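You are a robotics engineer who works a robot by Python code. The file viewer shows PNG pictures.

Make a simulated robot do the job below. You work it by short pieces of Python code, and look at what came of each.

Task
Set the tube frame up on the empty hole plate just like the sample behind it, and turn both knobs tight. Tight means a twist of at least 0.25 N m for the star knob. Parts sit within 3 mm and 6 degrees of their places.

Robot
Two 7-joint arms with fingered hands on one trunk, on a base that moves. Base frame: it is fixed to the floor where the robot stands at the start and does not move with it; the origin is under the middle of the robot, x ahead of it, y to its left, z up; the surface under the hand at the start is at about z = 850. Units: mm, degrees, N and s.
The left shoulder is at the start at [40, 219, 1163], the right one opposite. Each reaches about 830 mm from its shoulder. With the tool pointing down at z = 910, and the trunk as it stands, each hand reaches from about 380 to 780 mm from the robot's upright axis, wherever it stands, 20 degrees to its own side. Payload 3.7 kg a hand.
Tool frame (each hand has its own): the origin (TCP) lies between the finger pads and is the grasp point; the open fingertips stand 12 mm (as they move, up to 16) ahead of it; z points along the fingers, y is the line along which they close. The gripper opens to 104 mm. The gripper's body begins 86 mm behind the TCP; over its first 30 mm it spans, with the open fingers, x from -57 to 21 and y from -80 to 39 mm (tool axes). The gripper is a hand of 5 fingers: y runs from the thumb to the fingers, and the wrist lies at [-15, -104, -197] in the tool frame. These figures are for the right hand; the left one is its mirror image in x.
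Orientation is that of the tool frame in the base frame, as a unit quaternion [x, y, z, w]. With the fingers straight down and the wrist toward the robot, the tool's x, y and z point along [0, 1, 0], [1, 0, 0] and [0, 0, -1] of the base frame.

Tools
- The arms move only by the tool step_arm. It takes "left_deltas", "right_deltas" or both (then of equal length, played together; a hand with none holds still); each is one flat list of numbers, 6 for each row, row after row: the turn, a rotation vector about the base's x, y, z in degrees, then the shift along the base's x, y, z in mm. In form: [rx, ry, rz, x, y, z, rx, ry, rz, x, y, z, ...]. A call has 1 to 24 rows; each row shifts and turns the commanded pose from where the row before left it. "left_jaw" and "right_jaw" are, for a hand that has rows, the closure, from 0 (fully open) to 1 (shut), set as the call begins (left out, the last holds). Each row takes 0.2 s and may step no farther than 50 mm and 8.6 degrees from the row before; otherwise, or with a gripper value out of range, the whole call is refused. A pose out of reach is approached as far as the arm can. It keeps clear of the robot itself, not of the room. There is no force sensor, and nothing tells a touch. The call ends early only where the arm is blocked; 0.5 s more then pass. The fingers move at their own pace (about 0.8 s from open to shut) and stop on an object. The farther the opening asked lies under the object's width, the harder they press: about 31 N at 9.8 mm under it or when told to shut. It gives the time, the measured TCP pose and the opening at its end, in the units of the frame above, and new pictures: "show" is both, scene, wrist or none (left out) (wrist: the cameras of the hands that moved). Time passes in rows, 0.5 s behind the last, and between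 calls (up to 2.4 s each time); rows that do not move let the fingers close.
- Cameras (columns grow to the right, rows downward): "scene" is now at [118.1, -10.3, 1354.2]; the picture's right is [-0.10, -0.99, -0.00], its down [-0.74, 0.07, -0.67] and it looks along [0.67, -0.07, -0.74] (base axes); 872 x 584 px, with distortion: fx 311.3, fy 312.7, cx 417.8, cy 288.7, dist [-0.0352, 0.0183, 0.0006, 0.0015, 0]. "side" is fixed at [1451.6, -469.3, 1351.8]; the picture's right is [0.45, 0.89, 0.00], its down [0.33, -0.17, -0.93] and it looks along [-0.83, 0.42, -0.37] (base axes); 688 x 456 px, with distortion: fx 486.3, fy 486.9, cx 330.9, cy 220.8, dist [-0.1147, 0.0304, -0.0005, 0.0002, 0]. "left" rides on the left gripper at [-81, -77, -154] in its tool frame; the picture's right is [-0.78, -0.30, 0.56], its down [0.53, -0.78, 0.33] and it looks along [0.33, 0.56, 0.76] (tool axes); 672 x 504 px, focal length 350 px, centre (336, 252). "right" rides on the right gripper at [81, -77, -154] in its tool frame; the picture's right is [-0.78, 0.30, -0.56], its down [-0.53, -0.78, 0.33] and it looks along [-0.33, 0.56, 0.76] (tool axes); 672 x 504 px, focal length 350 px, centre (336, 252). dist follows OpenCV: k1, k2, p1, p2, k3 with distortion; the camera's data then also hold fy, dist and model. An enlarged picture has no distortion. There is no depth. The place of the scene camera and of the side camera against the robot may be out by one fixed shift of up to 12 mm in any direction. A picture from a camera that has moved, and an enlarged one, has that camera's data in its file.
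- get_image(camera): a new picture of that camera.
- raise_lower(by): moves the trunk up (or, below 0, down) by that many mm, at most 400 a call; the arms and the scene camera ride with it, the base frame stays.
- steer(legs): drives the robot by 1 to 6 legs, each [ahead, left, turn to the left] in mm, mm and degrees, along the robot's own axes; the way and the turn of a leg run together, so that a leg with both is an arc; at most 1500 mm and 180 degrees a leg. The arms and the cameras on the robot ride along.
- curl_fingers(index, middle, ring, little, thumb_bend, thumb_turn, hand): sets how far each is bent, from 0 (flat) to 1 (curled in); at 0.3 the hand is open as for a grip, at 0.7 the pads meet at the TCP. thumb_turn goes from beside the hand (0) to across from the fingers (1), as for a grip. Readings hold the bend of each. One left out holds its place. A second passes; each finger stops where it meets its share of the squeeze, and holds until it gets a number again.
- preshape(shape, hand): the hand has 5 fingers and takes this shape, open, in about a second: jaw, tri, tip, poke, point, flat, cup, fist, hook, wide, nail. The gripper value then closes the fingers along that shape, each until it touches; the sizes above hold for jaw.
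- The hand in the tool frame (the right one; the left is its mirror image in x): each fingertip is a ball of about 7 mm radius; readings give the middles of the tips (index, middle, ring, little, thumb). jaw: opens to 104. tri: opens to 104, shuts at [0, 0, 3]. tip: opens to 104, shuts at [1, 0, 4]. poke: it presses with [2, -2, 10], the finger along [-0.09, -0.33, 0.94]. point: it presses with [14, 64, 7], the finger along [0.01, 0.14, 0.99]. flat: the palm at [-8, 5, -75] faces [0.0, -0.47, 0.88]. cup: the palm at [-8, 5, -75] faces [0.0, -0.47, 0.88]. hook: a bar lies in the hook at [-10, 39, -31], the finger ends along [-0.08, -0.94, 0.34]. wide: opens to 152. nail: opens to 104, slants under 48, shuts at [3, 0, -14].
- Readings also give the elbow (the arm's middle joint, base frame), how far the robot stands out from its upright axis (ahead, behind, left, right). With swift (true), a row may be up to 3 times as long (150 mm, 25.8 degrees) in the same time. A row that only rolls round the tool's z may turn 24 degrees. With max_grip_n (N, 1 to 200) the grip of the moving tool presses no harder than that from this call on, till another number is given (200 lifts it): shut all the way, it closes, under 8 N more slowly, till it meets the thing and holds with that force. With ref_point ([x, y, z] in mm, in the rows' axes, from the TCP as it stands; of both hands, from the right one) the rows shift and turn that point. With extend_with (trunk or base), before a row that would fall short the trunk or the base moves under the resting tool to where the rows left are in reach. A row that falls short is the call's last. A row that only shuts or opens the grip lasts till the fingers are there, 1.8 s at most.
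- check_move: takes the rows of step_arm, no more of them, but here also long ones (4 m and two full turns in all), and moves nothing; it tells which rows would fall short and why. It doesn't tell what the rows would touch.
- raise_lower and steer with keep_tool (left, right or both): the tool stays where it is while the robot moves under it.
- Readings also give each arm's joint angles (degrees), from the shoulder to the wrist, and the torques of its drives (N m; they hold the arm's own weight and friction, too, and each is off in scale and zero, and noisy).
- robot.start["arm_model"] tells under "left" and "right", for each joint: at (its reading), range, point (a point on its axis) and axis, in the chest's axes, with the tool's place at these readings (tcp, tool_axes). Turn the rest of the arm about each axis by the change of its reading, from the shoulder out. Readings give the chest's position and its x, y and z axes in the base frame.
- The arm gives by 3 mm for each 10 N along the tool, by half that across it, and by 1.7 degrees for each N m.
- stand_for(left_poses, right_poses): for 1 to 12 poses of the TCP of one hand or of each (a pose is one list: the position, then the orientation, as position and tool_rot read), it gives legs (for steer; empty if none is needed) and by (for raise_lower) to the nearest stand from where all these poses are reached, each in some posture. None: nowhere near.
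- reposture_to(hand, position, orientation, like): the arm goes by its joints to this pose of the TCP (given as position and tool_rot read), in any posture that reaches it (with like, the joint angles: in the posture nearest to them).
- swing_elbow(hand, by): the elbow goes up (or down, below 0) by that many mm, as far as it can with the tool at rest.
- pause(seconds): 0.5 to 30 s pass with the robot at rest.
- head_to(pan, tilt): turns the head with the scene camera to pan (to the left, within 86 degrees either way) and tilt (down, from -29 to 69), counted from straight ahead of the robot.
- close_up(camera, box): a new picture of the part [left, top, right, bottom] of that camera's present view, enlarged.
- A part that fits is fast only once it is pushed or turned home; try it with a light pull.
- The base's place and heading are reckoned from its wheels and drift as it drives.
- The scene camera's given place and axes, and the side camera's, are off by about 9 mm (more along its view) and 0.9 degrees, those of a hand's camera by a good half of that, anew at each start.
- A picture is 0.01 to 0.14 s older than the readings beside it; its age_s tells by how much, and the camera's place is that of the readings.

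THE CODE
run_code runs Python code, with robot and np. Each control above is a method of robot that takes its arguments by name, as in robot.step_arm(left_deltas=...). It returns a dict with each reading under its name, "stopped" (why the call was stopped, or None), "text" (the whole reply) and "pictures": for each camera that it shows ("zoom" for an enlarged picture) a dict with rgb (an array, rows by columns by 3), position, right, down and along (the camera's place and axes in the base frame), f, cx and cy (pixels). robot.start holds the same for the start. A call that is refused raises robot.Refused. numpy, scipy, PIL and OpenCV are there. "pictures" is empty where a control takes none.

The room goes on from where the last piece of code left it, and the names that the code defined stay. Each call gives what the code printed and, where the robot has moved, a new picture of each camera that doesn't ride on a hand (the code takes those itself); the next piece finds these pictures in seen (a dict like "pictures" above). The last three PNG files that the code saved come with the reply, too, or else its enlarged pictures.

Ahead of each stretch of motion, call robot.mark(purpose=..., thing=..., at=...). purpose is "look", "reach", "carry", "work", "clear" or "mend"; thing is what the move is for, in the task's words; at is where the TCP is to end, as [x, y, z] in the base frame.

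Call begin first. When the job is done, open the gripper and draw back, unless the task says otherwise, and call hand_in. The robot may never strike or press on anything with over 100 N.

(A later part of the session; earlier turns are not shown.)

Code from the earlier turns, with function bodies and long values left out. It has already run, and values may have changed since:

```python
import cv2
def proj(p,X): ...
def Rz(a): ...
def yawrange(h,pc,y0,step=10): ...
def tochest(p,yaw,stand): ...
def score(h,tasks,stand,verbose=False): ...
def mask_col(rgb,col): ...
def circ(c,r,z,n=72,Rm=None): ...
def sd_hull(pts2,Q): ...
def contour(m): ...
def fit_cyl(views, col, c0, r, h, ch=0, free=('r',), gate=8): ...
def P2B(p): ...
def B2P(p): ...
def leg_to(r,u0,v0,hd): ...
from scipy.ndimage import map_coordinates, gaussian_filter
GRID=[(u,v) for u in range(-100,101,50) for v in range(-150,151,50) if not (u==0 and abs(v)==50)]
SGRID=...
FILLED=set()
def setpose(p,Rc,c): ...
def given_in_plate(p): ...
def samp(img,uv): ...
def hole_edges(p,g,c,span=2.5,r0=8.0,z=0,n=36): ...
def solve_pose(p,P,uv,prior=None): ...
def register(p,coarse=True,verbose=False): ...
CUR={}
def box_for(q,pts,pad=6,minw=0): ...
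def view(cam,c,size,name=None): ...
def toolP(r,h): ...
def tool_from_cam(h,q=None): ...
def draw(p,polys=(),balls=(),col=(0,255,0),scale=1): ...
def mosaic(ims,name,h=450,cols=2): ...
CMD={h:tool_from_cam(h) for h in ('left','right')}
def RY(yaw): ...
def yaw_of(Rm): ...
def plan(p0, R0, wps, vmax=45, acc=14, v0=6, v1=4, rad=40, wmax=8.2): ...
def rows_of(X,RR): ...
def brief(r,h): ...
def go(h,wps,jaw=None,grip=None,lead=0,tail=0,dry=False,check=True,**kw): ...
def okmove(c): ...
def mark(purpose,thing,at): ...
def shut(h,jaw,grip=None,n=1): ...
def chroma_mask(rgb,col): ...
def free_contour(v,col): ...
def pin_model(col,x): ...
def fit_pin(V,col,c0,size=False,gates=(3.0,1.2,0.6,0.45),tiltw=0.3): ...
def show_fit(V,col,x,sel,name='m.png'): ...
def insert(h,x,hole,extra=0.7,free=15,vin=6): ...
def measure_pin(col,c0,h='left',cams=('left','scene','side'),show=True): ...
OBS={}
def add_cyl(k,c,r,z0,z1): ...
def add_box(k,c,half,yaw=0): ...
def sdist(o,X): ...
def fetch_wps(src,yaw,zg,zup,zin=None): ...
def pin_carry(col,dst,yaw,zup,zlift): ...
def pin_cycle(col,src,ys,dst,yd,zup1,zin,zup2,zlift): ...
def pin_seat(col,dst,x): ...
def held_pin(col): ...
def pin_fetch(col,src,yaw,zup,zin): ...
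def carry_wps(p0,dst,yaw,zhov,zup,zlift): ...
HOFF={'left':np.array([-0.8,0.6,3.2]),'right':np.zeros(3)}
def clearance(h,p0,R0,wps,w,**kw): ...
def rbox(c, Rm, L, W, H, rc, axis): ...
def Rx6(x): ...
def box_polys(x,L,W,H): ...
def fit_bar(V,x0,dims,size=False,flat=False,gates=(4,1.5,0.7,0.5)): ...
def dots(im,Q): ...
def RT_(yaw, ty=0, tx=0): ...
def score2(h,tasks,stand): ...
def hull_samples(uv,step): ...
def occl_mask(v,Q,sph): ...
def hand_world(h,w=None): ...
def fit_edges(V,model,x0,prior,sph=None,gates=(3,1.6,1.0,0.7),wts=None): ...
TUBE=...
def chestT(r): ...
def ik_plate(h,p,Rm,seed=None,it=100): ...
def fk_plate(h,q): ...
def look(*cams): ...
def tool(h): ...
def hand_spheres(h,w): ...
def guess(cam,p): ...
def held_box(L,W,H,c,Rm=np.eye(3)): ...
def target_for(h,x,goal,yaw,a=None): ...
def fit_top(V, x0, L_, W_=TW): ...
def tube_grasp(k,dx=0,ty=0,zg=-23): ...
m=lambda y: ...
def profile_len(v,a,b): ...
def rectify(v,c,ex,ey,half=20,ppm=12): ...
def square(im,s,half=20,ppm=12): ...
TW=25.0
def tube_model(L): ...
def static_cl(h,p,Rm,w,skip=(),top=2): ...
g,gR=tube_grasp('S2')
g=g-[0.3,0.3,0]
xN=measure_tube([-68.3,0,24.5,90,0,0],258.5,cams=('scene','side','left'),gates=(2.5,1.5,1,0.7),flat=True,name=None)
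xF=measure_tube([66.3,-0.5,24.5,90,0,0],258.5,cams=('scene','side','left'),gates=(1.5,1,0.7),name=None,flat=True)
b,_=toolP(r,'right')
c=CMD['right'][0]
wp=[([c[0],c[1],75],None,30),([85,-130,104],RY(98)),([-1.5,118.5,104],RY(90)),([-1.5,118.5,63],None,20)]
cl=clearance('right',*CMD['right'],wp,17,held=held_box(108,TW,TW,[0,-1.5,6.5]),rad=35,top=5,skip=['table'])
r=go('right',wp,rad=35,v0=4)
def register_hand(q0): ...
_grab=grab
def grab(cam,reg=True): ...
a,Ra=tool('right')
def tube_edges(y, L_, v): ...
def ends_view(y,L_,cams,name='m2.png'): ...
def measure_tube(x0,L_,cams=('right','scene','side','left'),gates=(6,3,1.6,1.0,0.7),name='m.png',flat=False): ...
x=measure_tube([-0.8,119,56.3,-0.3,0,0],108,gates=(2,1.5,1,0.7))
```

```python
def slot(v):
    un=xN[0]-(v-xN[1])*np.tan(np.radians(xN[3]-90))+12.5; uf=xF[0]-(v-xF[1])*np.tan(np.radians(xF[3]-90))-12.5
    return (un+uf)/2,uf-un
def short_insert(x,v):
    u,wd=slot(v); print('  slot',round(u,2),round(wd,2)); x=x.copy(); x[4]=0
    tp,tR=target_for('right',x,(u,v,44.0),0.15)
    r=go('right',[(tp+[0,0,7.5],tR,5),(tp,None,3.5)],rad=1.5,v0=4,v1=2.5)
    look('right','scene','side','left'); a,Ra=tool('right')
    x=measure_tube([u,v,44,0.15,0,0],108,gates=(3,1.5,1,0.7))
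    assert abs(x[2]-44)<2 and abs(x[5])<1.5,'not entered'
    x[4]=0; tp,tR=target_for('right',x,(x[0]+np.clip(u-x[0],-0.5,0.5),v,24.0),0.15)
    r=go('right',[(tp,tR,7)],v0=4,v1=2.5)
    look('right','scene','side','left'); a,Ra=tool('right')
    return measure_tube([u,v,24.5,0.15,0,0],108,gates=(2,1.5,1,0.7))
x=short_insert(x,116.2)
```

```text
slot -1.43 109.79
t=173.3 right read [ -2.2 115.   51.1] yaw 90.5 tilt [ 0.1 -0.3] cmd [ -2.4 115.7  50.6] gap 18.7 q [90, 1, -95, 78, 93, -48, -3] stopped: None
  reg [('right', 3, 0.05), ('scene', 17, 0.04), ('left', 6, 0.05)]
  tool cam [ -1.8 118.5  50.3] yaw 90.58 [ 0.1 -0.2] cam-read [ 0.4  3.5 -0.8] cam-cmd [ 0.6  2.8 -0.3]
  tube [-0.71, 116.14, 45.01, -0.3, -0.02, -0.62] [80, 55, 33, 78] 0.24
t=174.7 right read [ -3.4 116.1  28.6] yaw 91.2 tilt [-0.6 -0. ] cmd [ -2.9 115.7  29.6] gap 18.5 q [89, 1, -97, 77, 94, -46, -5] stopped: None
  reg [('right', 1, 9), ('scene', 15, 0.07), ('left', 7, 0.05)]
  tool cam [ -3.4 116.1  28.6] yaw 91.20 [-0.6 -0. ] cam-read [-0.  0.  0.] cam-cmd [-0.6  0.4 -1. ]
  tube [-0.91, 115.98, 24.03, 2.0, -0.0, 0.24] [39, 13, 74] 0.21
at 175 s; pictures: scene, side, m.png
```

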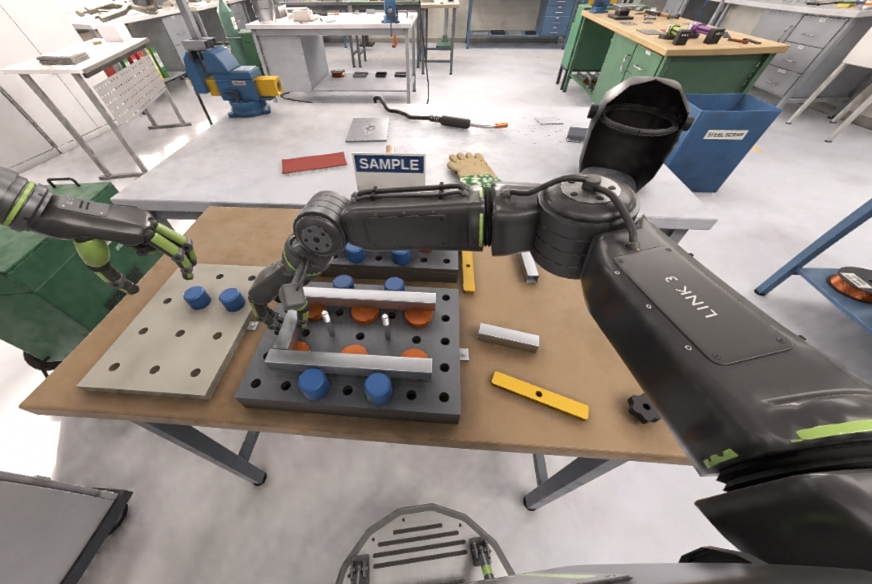

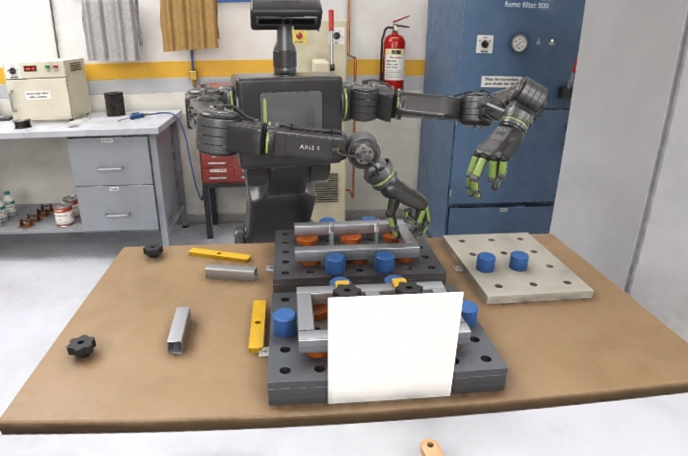

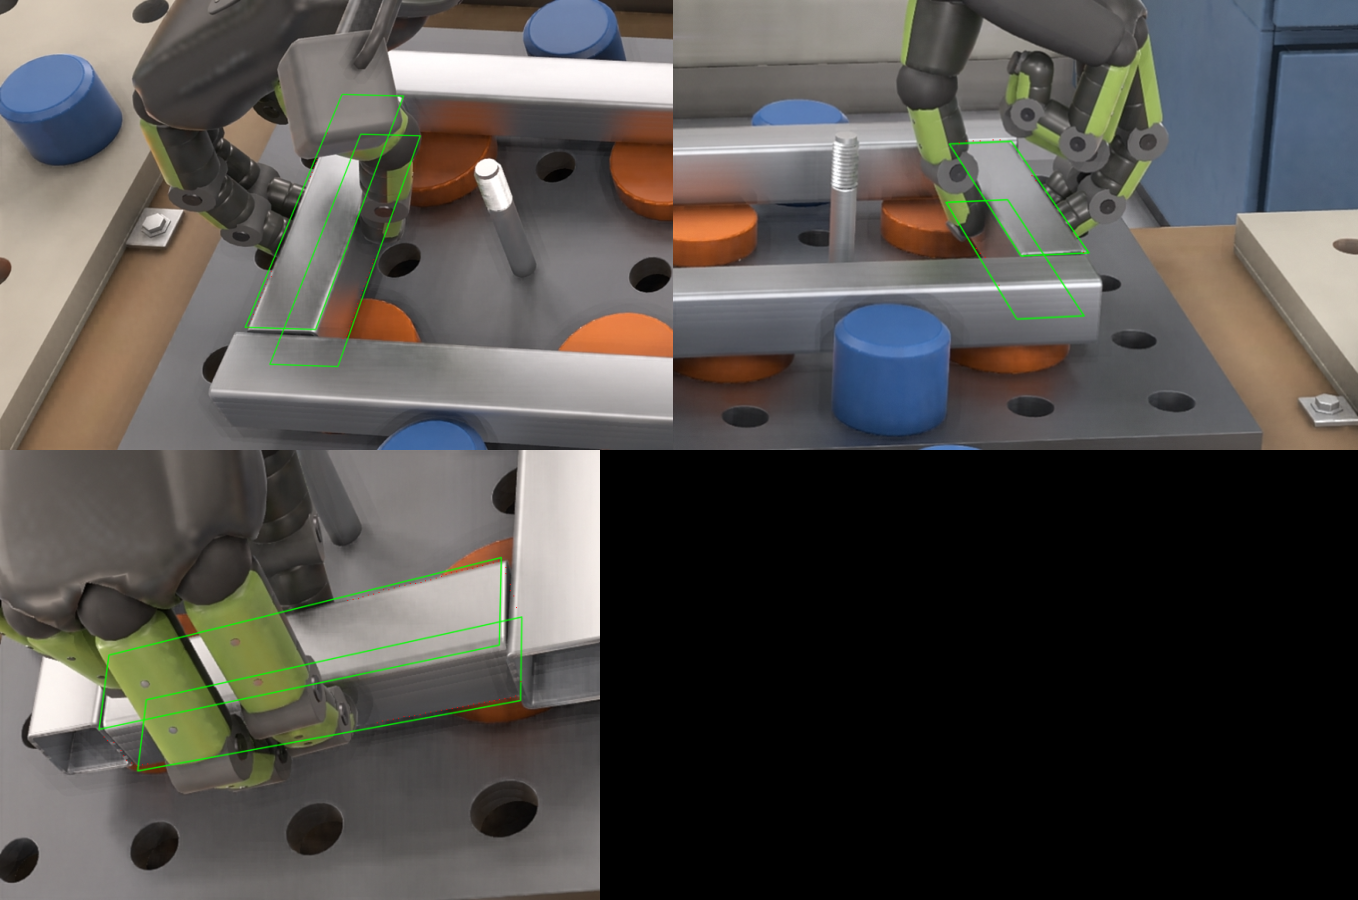

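```python
add_box('left short',(-1.2,116.2,24.5),(54,12.5,12.5),0)
g,gR=tube_grasp('S1',dx=-21,ty=-20,zg=-22.8); c=CMD['right'][0]; print(g)
wp=[([c[0],c[1],100],None,30),([125,-140,92],RT_(92,-12)),([g[0]-10,g[1],35],gR),(g,None,20)]
cl=clearance('right',*CMD['right'],wp,27,rad=35,top=5,skip=[]); print(cl); assert cl[0][0]>2.5
mark('reach','short tube',g)
r=go('right',wp,jaw=0.62,lead=2,rad=35,v0=4)
look('scene','side','left')
def top_model(L_): 
    return lambda y: np.array([[sx*L_/2,sy*11.3,12.3] for sx in (-1,1) for sy in (-1,1)])@Rx6(y).T+y[:3]
def top_view(cm,name=None,c=(0,0,37),half=150,ppm=4):
    v=view(cm,c,2.35*half); return rectify(v,c,[0,-1,0],[1,0,0],half=half,ppm=ppm)
def plan_overlay(im,c=(0,0,37),half=150,ppm=4):
    im=im.copy()
    for u0,v0,hu,hv in ((66.5,0,12.5,129),(-66.5,0,12.5,129),(0,116.5,54,12.5),(0,0,54,12.5),(0,-116.5,54,12.5)):
        a=(int(round((half-(v0+hv-c[1]))*ppm)),int(round((half-(u0+hu-c[0]))*ppm))); b=(int(round((half-(v0-hv-c[1]))*ppm)),int(round((half-(u0-hu-c[0]))*ppm)))
        cv2.rectangle(im,a,b,(0,255,0),1)
    return im
mosaic([plan_overlay(top_view(cm))[220:980] for cm in ('scene',)],'m.png',h=760,cols=1)
b,Rb=toolP(r,'right'); tp=b+np.array(r['right_fingertips'])@Rb.T; balls=[(t,7) for t in tp]
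pol=box_polys(np.array(TUBE['S1'][0]),108,TW,TW)
mosaic([draw(view(c,b+[0,0,15],150),pol,balls) for c in ('scene','side')],'m2.png')
```

```text
[ 223.9 -336.3  -22.8]
[(4.6, 'table', [225.0, -336.0, -23.0]), (6.0, 'left short', [-2.0, 116.0, 30.0]), (6.4, 'S1', [224.0, -336.0, -17.0]), (7.3, 'studL', [-2.0, 116.0, 30.0]), (17.7, 'plate', [-2.0, 116.0, 30.0])]
t=179.9 right read [ 224.3 -336.8  -22.9] yaw 93.0 tilt [19.3  1.2] cmd [ 223.9 -336.3  -22.8] gap 40.0 q [73, 54, -82, 71, 116, -52, -86] stopped: None
  reg [('scene', 17, 0.04), ('left', 8, 0.04)]
at 180 s; pictures: scene, side, m.png, m2.png
```

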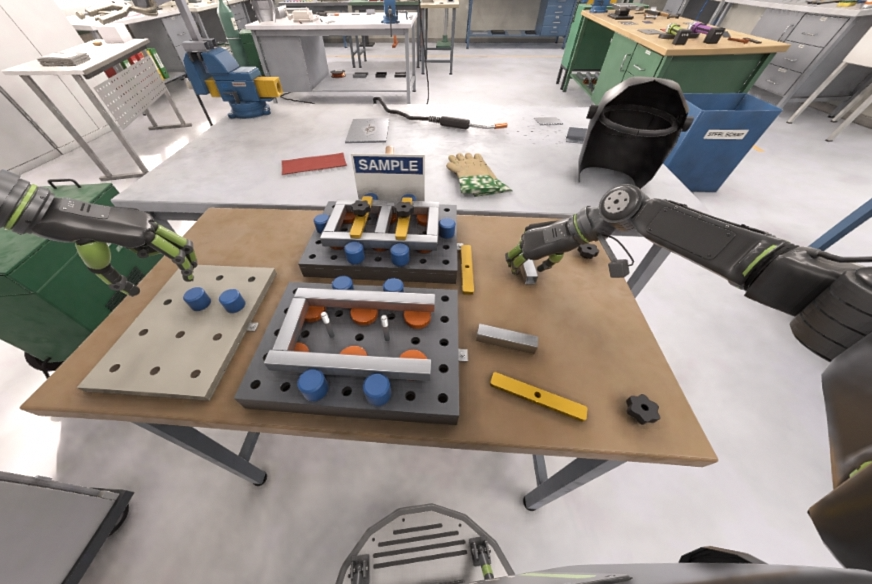

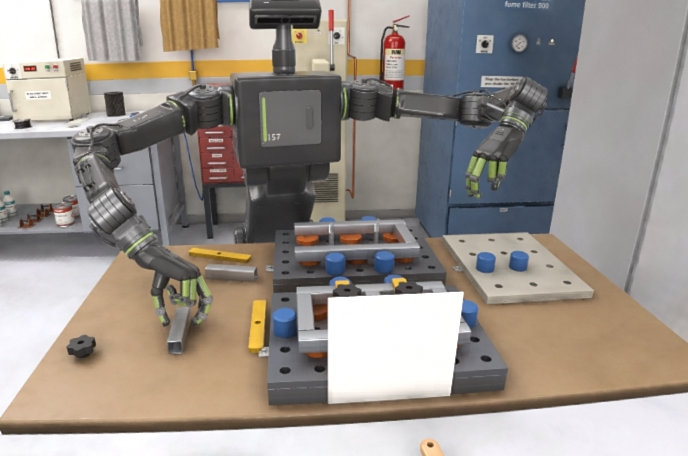

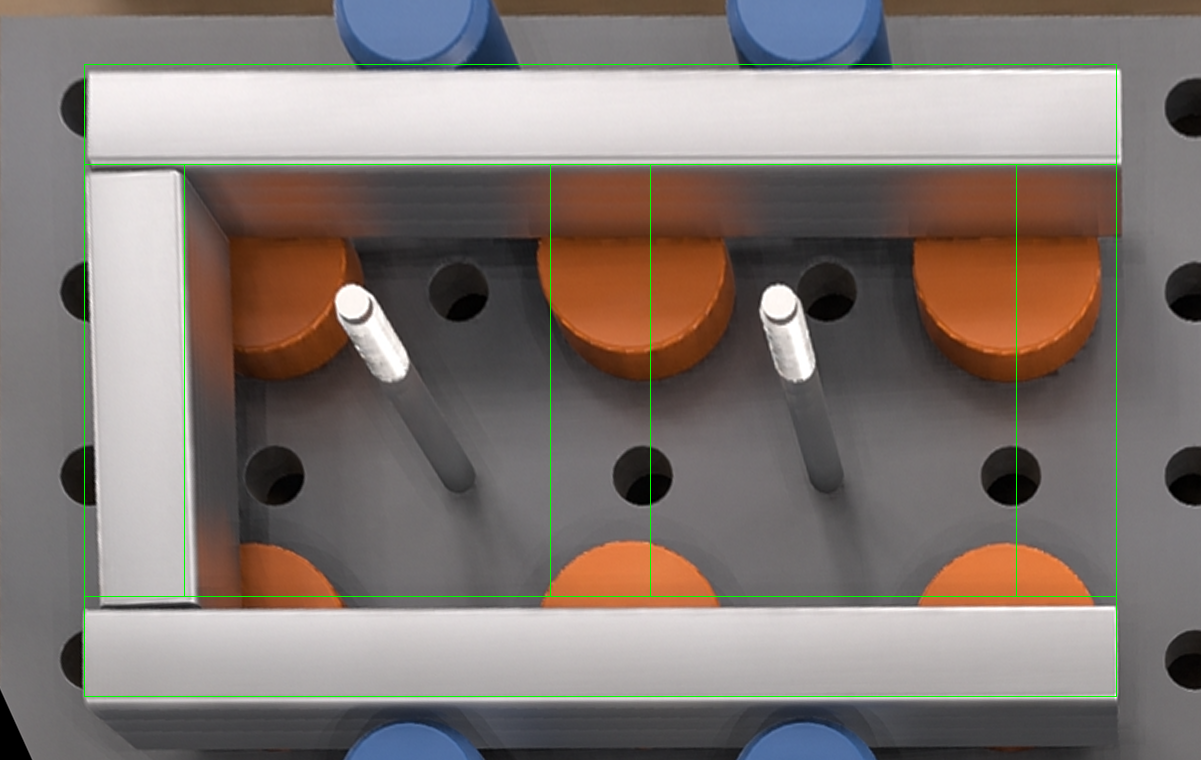

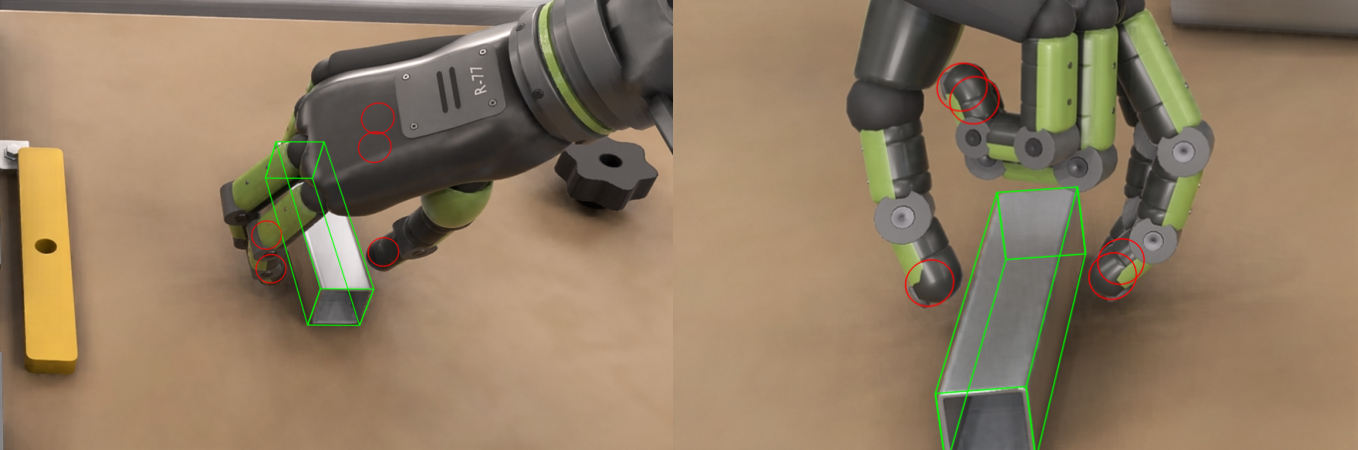

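```python
xs=measure_tube([-1.2,115.2,24.5,1.4,0,0],108,cams=('scene','side','left'),gates=(1.5,1,0.7),flat=True)
ims=[]
for cm in ('scene','side','left'):
    v=view(cm,(0,116,37),190); ims.append(plan_overlay(rectify(v,(0,116,37),[0,-1,0],[1,0,0],half=85,ppm=5),c=(0,116,37),half=85,ppm=5)[:,250:600])
v=view('scene',(305,116,37),190); ims.append(plan_overlay(rectify(v,(305,116,37),[0,-1,0],[1,0,0],half=85,ppm=5),c=(0,116,37),half=85,ppm=5)[:,250:600])
mosaic(ims,'m2.png',h=851,cols=4)
```

```text
tube [-1.93, 115.73, 24.12, 1.85, -0.0, -0.0] [116, 48, 172] 0.22
at 180 s; pictures: m.png, m2.png
```

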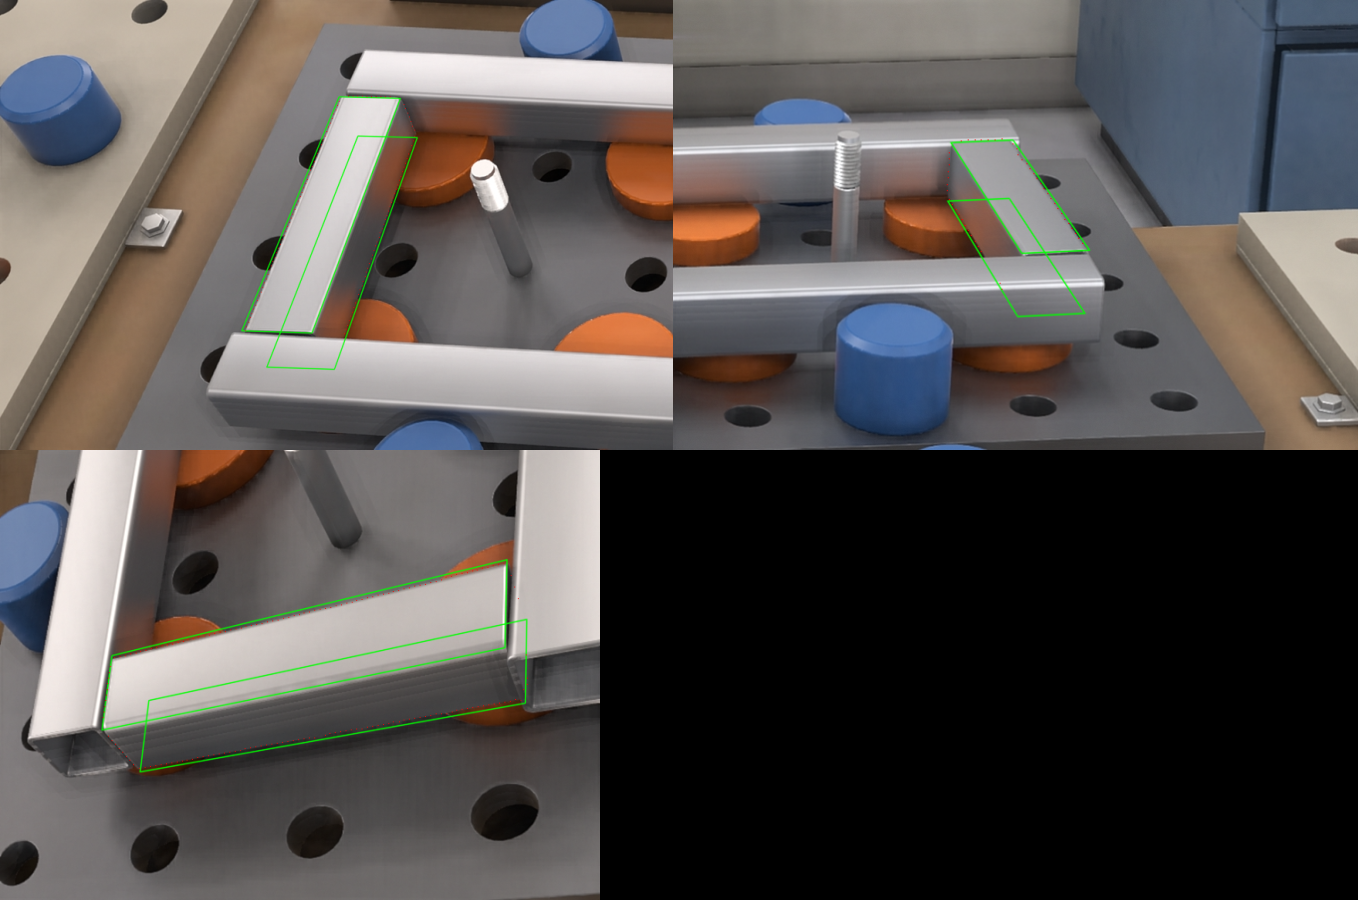

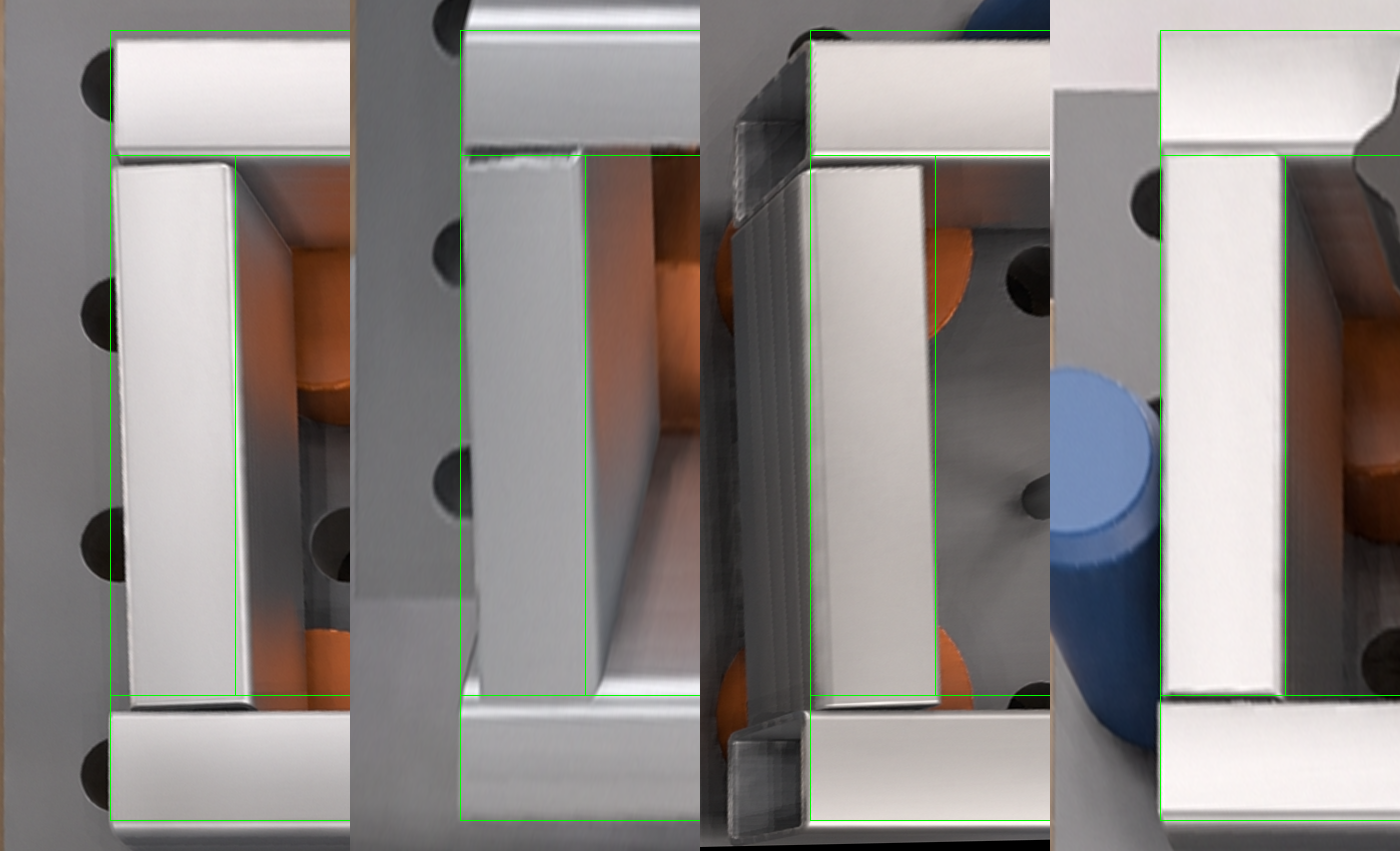

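```python
xs2=measure_tube([305,116.8,24.6,0,0,0],108,cams=('scene','side','left'),gates=(1.5,1,0.7),flat=True,name=None)
ims=[]
for cm in ('scene','side','left'):
    for u0 in (0,305):
        v=view(cm,(u0,116,37),190); ims.append(plan_overlay(rectify(v,(u0,116,36.7),[0,-1,0],[1,0,0],half=85,ppm=5),c=(0,116,37),half=85,ppm=5)[:,320:540])
mosaic(ims,'m2.png',h=851,cols=6)
for cm in ('scene','left'):
    q=CUR[cm]; print(cm,q['position'],q['used'].tolist() if 'used' in q else '')
```

```text
tube [303.81, 116.87, 24.8, -0.77, -0.0, -0.0] [62, 19, 19] 0.16
scene [-299.  -132.3  464.6] 
left [-115.2  309.   296.8] [[-100.0, 100.0], [-100.0, 150.0], [-50.0, 150.0], [0.0, 0.0], [0.0, 150.0], [50.0, 50.0], [50.0, 150.0], [100.0, 150.0]]
at 180 s; pictures: m2.png
```

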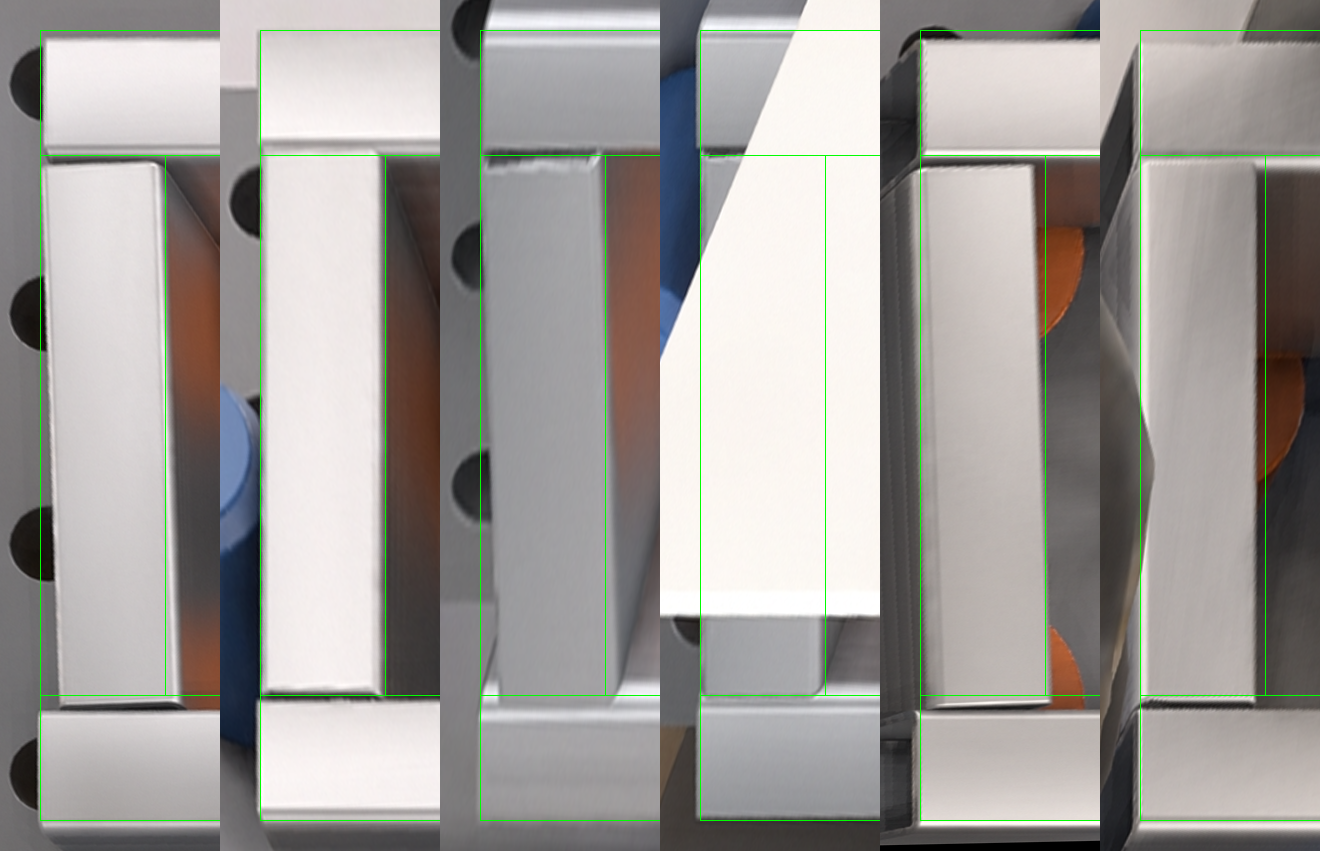

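```python
mark('reach','short tube',CMD['right'][0])
r=shut('right',1.0,grip=28); assert 12<r['right_finger_gap']<26
OBS.pop('S1'); c=CMD['right'][0]; Rh=RT_(90,-20)
held=held_box(108,TW,TW,Rh.T@np.array([21,-1,-6.5]),Rh.T)
wp=[([c[0]-8,c[1],70],None,30),([70,-150,106],RT_(91,-20)),([-21.5,0,104],Rh),([-21.5,0,66],None,18)]
cl=clearance('right',*CMD['right'],wp,17,held=held,rad=30,top=5,skip=['table']); print(cl); assert cl[0][0]>4
mark('carry','short tube',(-21,0,31))
r=go('right',wp,rad=30,v0=4)
look('right','scene','side','left'); a,Ra=tool('right'); print(r['right_fingertips'])
x=measure_tube([a[0]+21,a[1]-1.5,a[2]-6.5,0,0,0],108)
ends_view(x,108,('right','scene','side','left'))
```

```text
t=181.2 right read [ 224.5 -337.1  -22.4] yaw 93.0 tilt [19.3  1.2] cmd [ 223.9 -336.3  -22.8] gap 20.0 q [73, 55, -82, 71, 116, -52, -86] stopped: None
  tips [[9.3, 15.6, 4.2], [-9.4, 16.2, 4.1], [-24.7, -7.1, -57.1], [-37.3, -7.8, -63.3], [-0.5, -17.8, 3.1]]
[(10.6, 'far tube', [-20.0, 0.0, 66.0]), (11.7, 'near tube', [-20.0, 0.0, 66.0]), (13.4, 'studL', [-20.0, 0.0, 66.0]), (22.0, 'studR', [-20.0, 0.0, 66.0]), (35.4, ('p', 50, 0), [-20.0, 0.0, 66.0])]
t=185.1 right read [-20.3   2.3  66.2] yaw 90.4 tilt [19.7  0.1] cmd [-21.5   0.   66. ] gap 16.6 q [91, 21, -94, 117, 58, -57, 20] stopped: None
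  reg [('right', 6, 0.05), ('scene', 11, 0.03), ('left', 8, 0.04)]
  tool cam [-21.4   3.2  66.1] yaw 90.27 [19.8  0.3] cam-read [-1.   0.9 -0.1] cam-cmd [0.1 3.2 0.1]
[[10.1, 16.2, 3.1], [-7.7, 16.1, 4.5], [-25.4, -4.7, -66.1], [-36.6, -5.6, -70.8], [-0.1, -16.6, 3.2]]
  tube [-0.56, 1.0, 56.11, 0.31, -0.01, 6.94] [48, 44, 51, 80] 0.18
at 185 s; pictures: scene, side, m.png, m2.png
```

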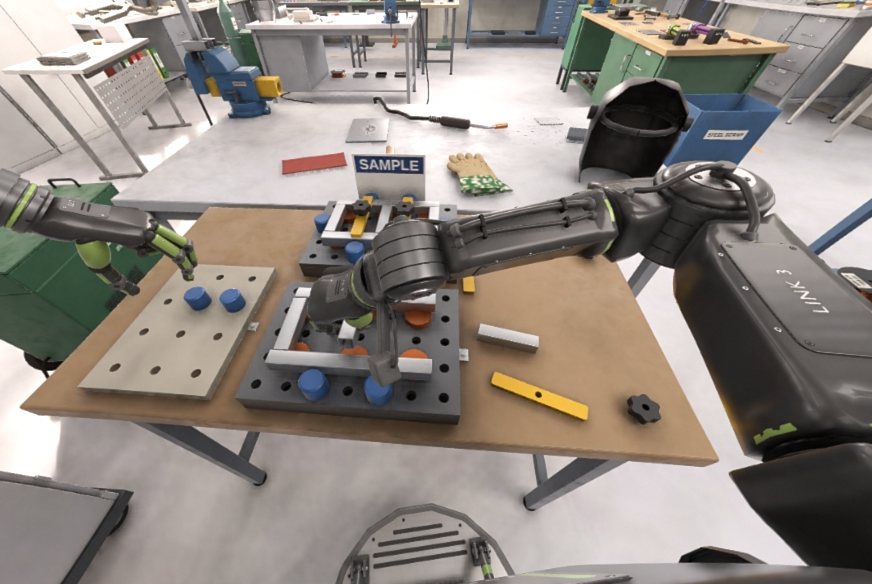

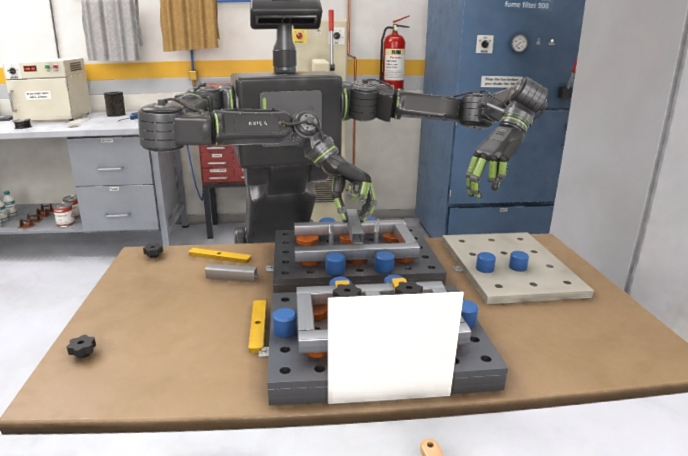

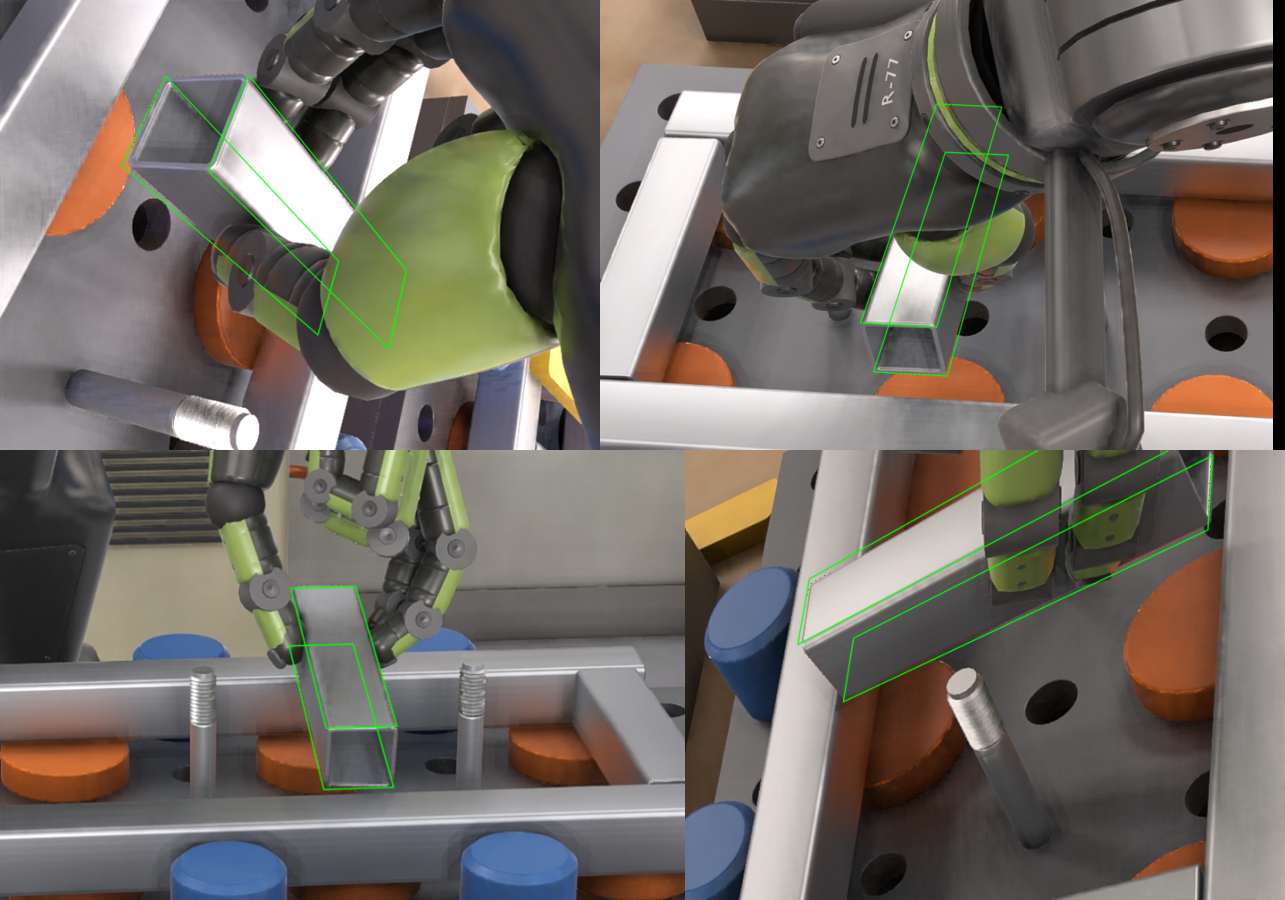

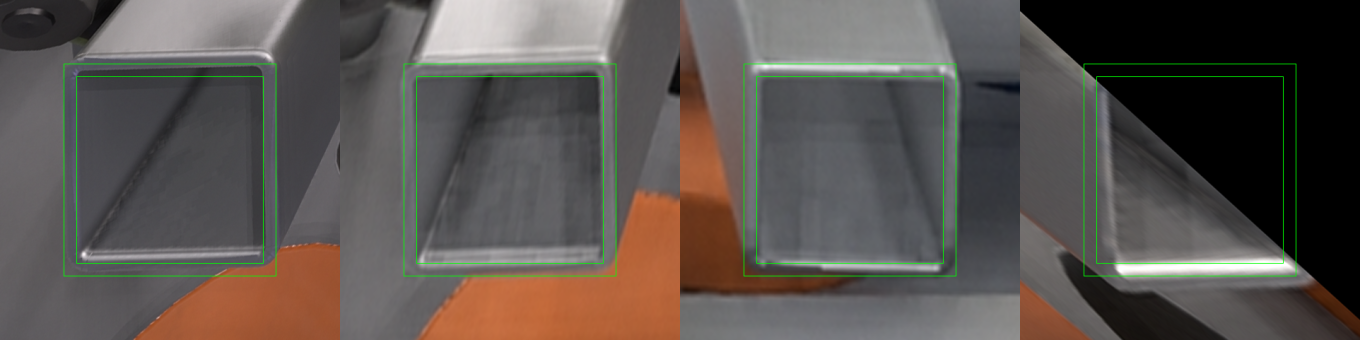

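```python
u,wd=slot(0); print(u,wd); x[4]=0
tp,tR=target_for('right',x,(u+0.1,0,43.0),0.1)
wp=[(tp+[0,0,9],tR,5),(tp,None,3.5)]
print(clearance('right',*CMD['right'],wp+[(tp+[0,0,-19],)],21,rad=1.5,top=4))
r=go('right',wp,rad=1.5,v0=4,v1=2.5,wmax=40)
look('right','scene','side','left'); a,Ra=tool('right')
x=measure_tube([u,0,43,0.1,0,0],108,gates=(4,2,1.5,1,0.7))
ends_view(x,108,('right','scene','side'))
```

```text
-1.1073248038152244 109.63255692373313
[(5.2, ('p', -50, 0), [-22.0, -1.0, 31.0]), (8.4, 'near tube', [-22.0, -1.0, 31.0]), (8.8, 'studL', [-22.0, -1.0, 49.0]), (15.9, 'plate', [-22.0, -1.0, 31.0])]
t=186.3 right read [-21.4  -0.6  51.8] yaw 89.7 tilt [25.9 -0.1] cmd [-23.   -0.9  50.3] gap 17.0 q [89, 20, -97, 120, 46, -61, 26] stopped: None
  reg [('right', 3, 0.03), ('scene', 10, 0.04), ('left', 8, 0.03)]
  tool cam [-21.4   2.4  52.1] yaw 89.72 [25.9 -0. ] cam-read [0.  2.9 0.3] cam-cmd [1.6 3.3 1.8]
  tube [-1.42, -0.61, 42.66, 0.23, -0.0, 7.95] [50, 37, 39, 77] 0.19
at 186 s; pictures: scene, side, m.png, m2.png
```

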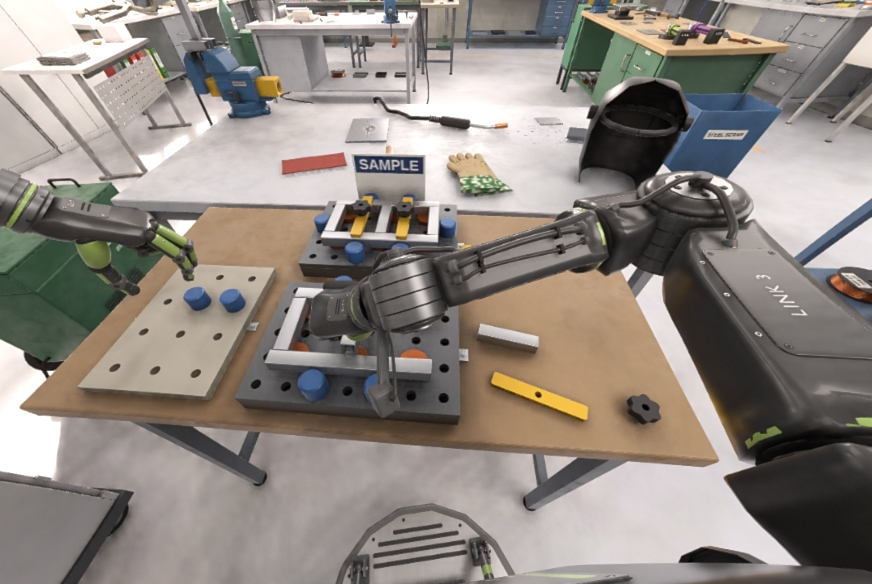

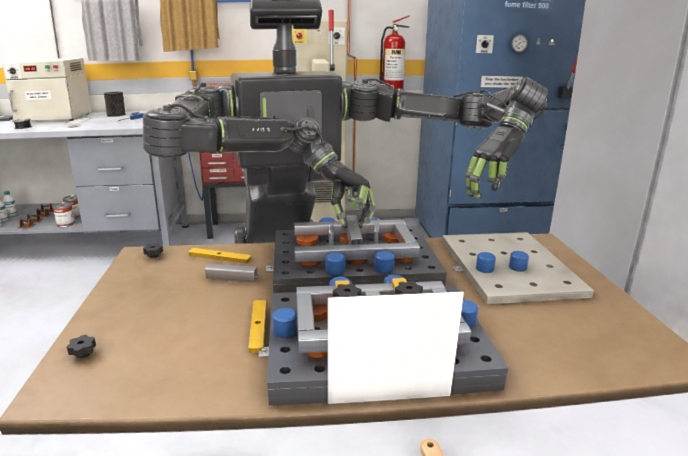

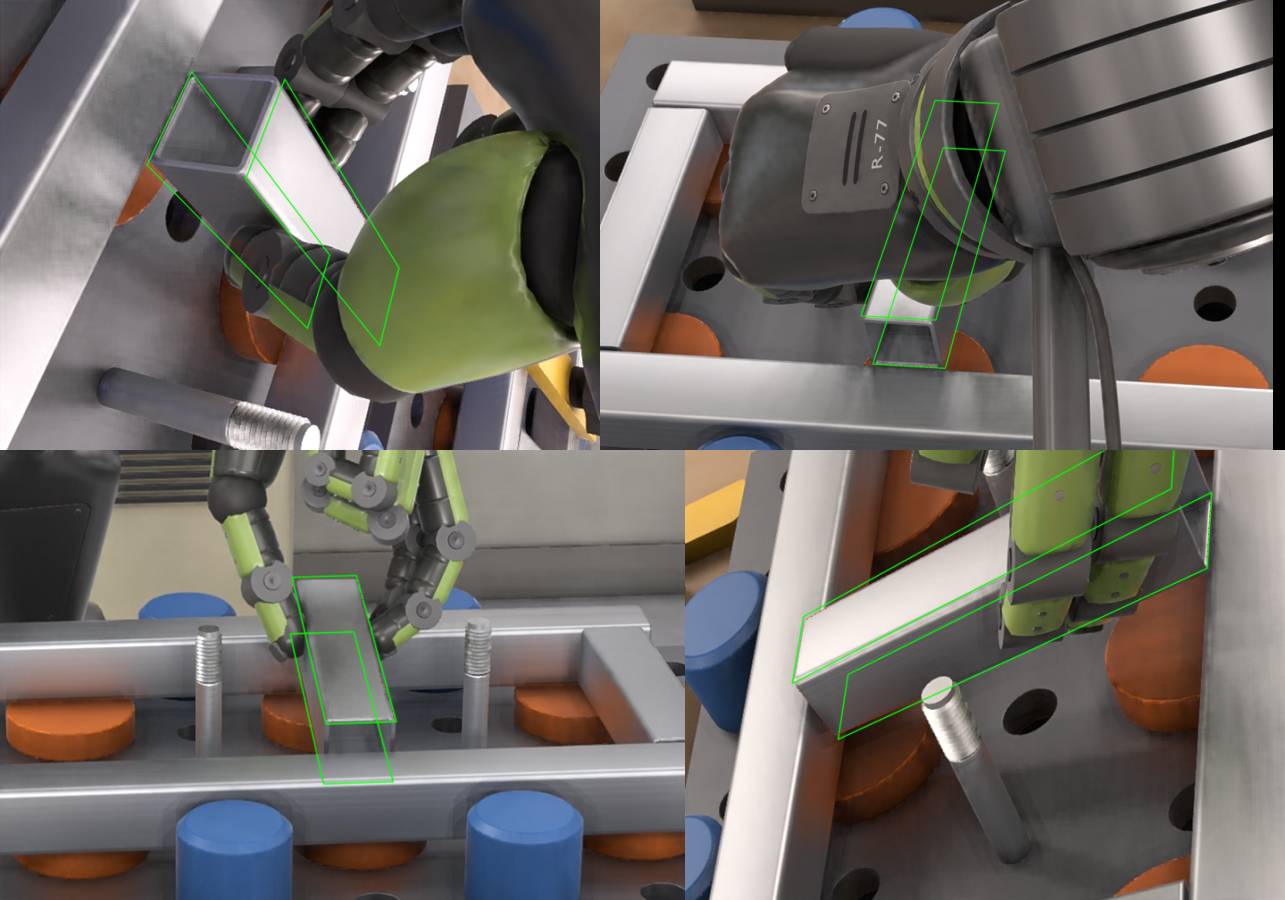

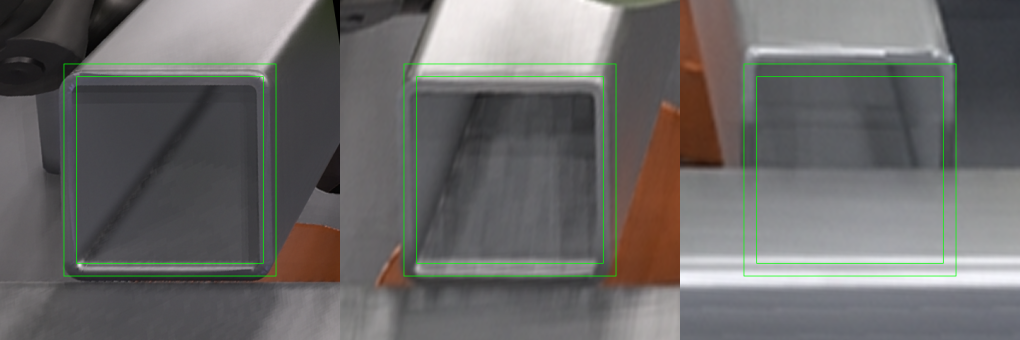

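```python
c,Rm=CMD['right']
r=go('right',[(c+[3.0,0.5,0],Rm,3),(c+[2.8,0.6,-8],None,4)],rad=1.0,v0=3,v1=2.5)
look('right','scene','side','left'); a,Ra=tool('right')
x=measure_tube([0.8,0,35,0.1,0,6],108,gates=(4,2,1.5,1,0.7))
xN2=measure_tube([-68.3,0,24.5,90.2,0,0],258.5,cams=('scene','side','left'),gates=(2,1.5,1,0.7),flat=True,name=None)
xF2=measure_tube([66.6,-1,24.5,90.1,0,0],258.5,cams=('scene','side','left'),gates=(2,1.5,1,0.7),name=None,flat=True)
ends_view(x,108,('right','scene','side'))
```

```text
t=187.4 right read [-20.7   1.3  41.8] yaw 89.8 tilt [25.8 -0.3] cmd [-20.2  -0.3  42.3] gap 17.0 q [88, 19, -97, 119, 44, -60, 26] stopped: None
  reg [('right', 1, 9), ('scene', 10, 0.05), ('left', 8, 0.07)]
  tool cam [-20.7   1.3  41.8] yaw 89.83 [25.8 -0.3] cam-read [-0. -0.  0.] cam-cmd [-0.5  1.6 -0.5]
  tube [-0.47, 0.41, 33.31, -0.41, -0.01, 1.22] [31, 25, 103] 0.2
  tube [-68.39, 0.17, 24.68, 90.2, 0.0, 0.05] [202, 125, 97] 0.15
  tube [66.4, -0.91, 24.58, 89.96, 0.0, -0.0] [50, 169, 105] 0.26
at 187 s; pictures: scene, side, m.png, m2.png
```

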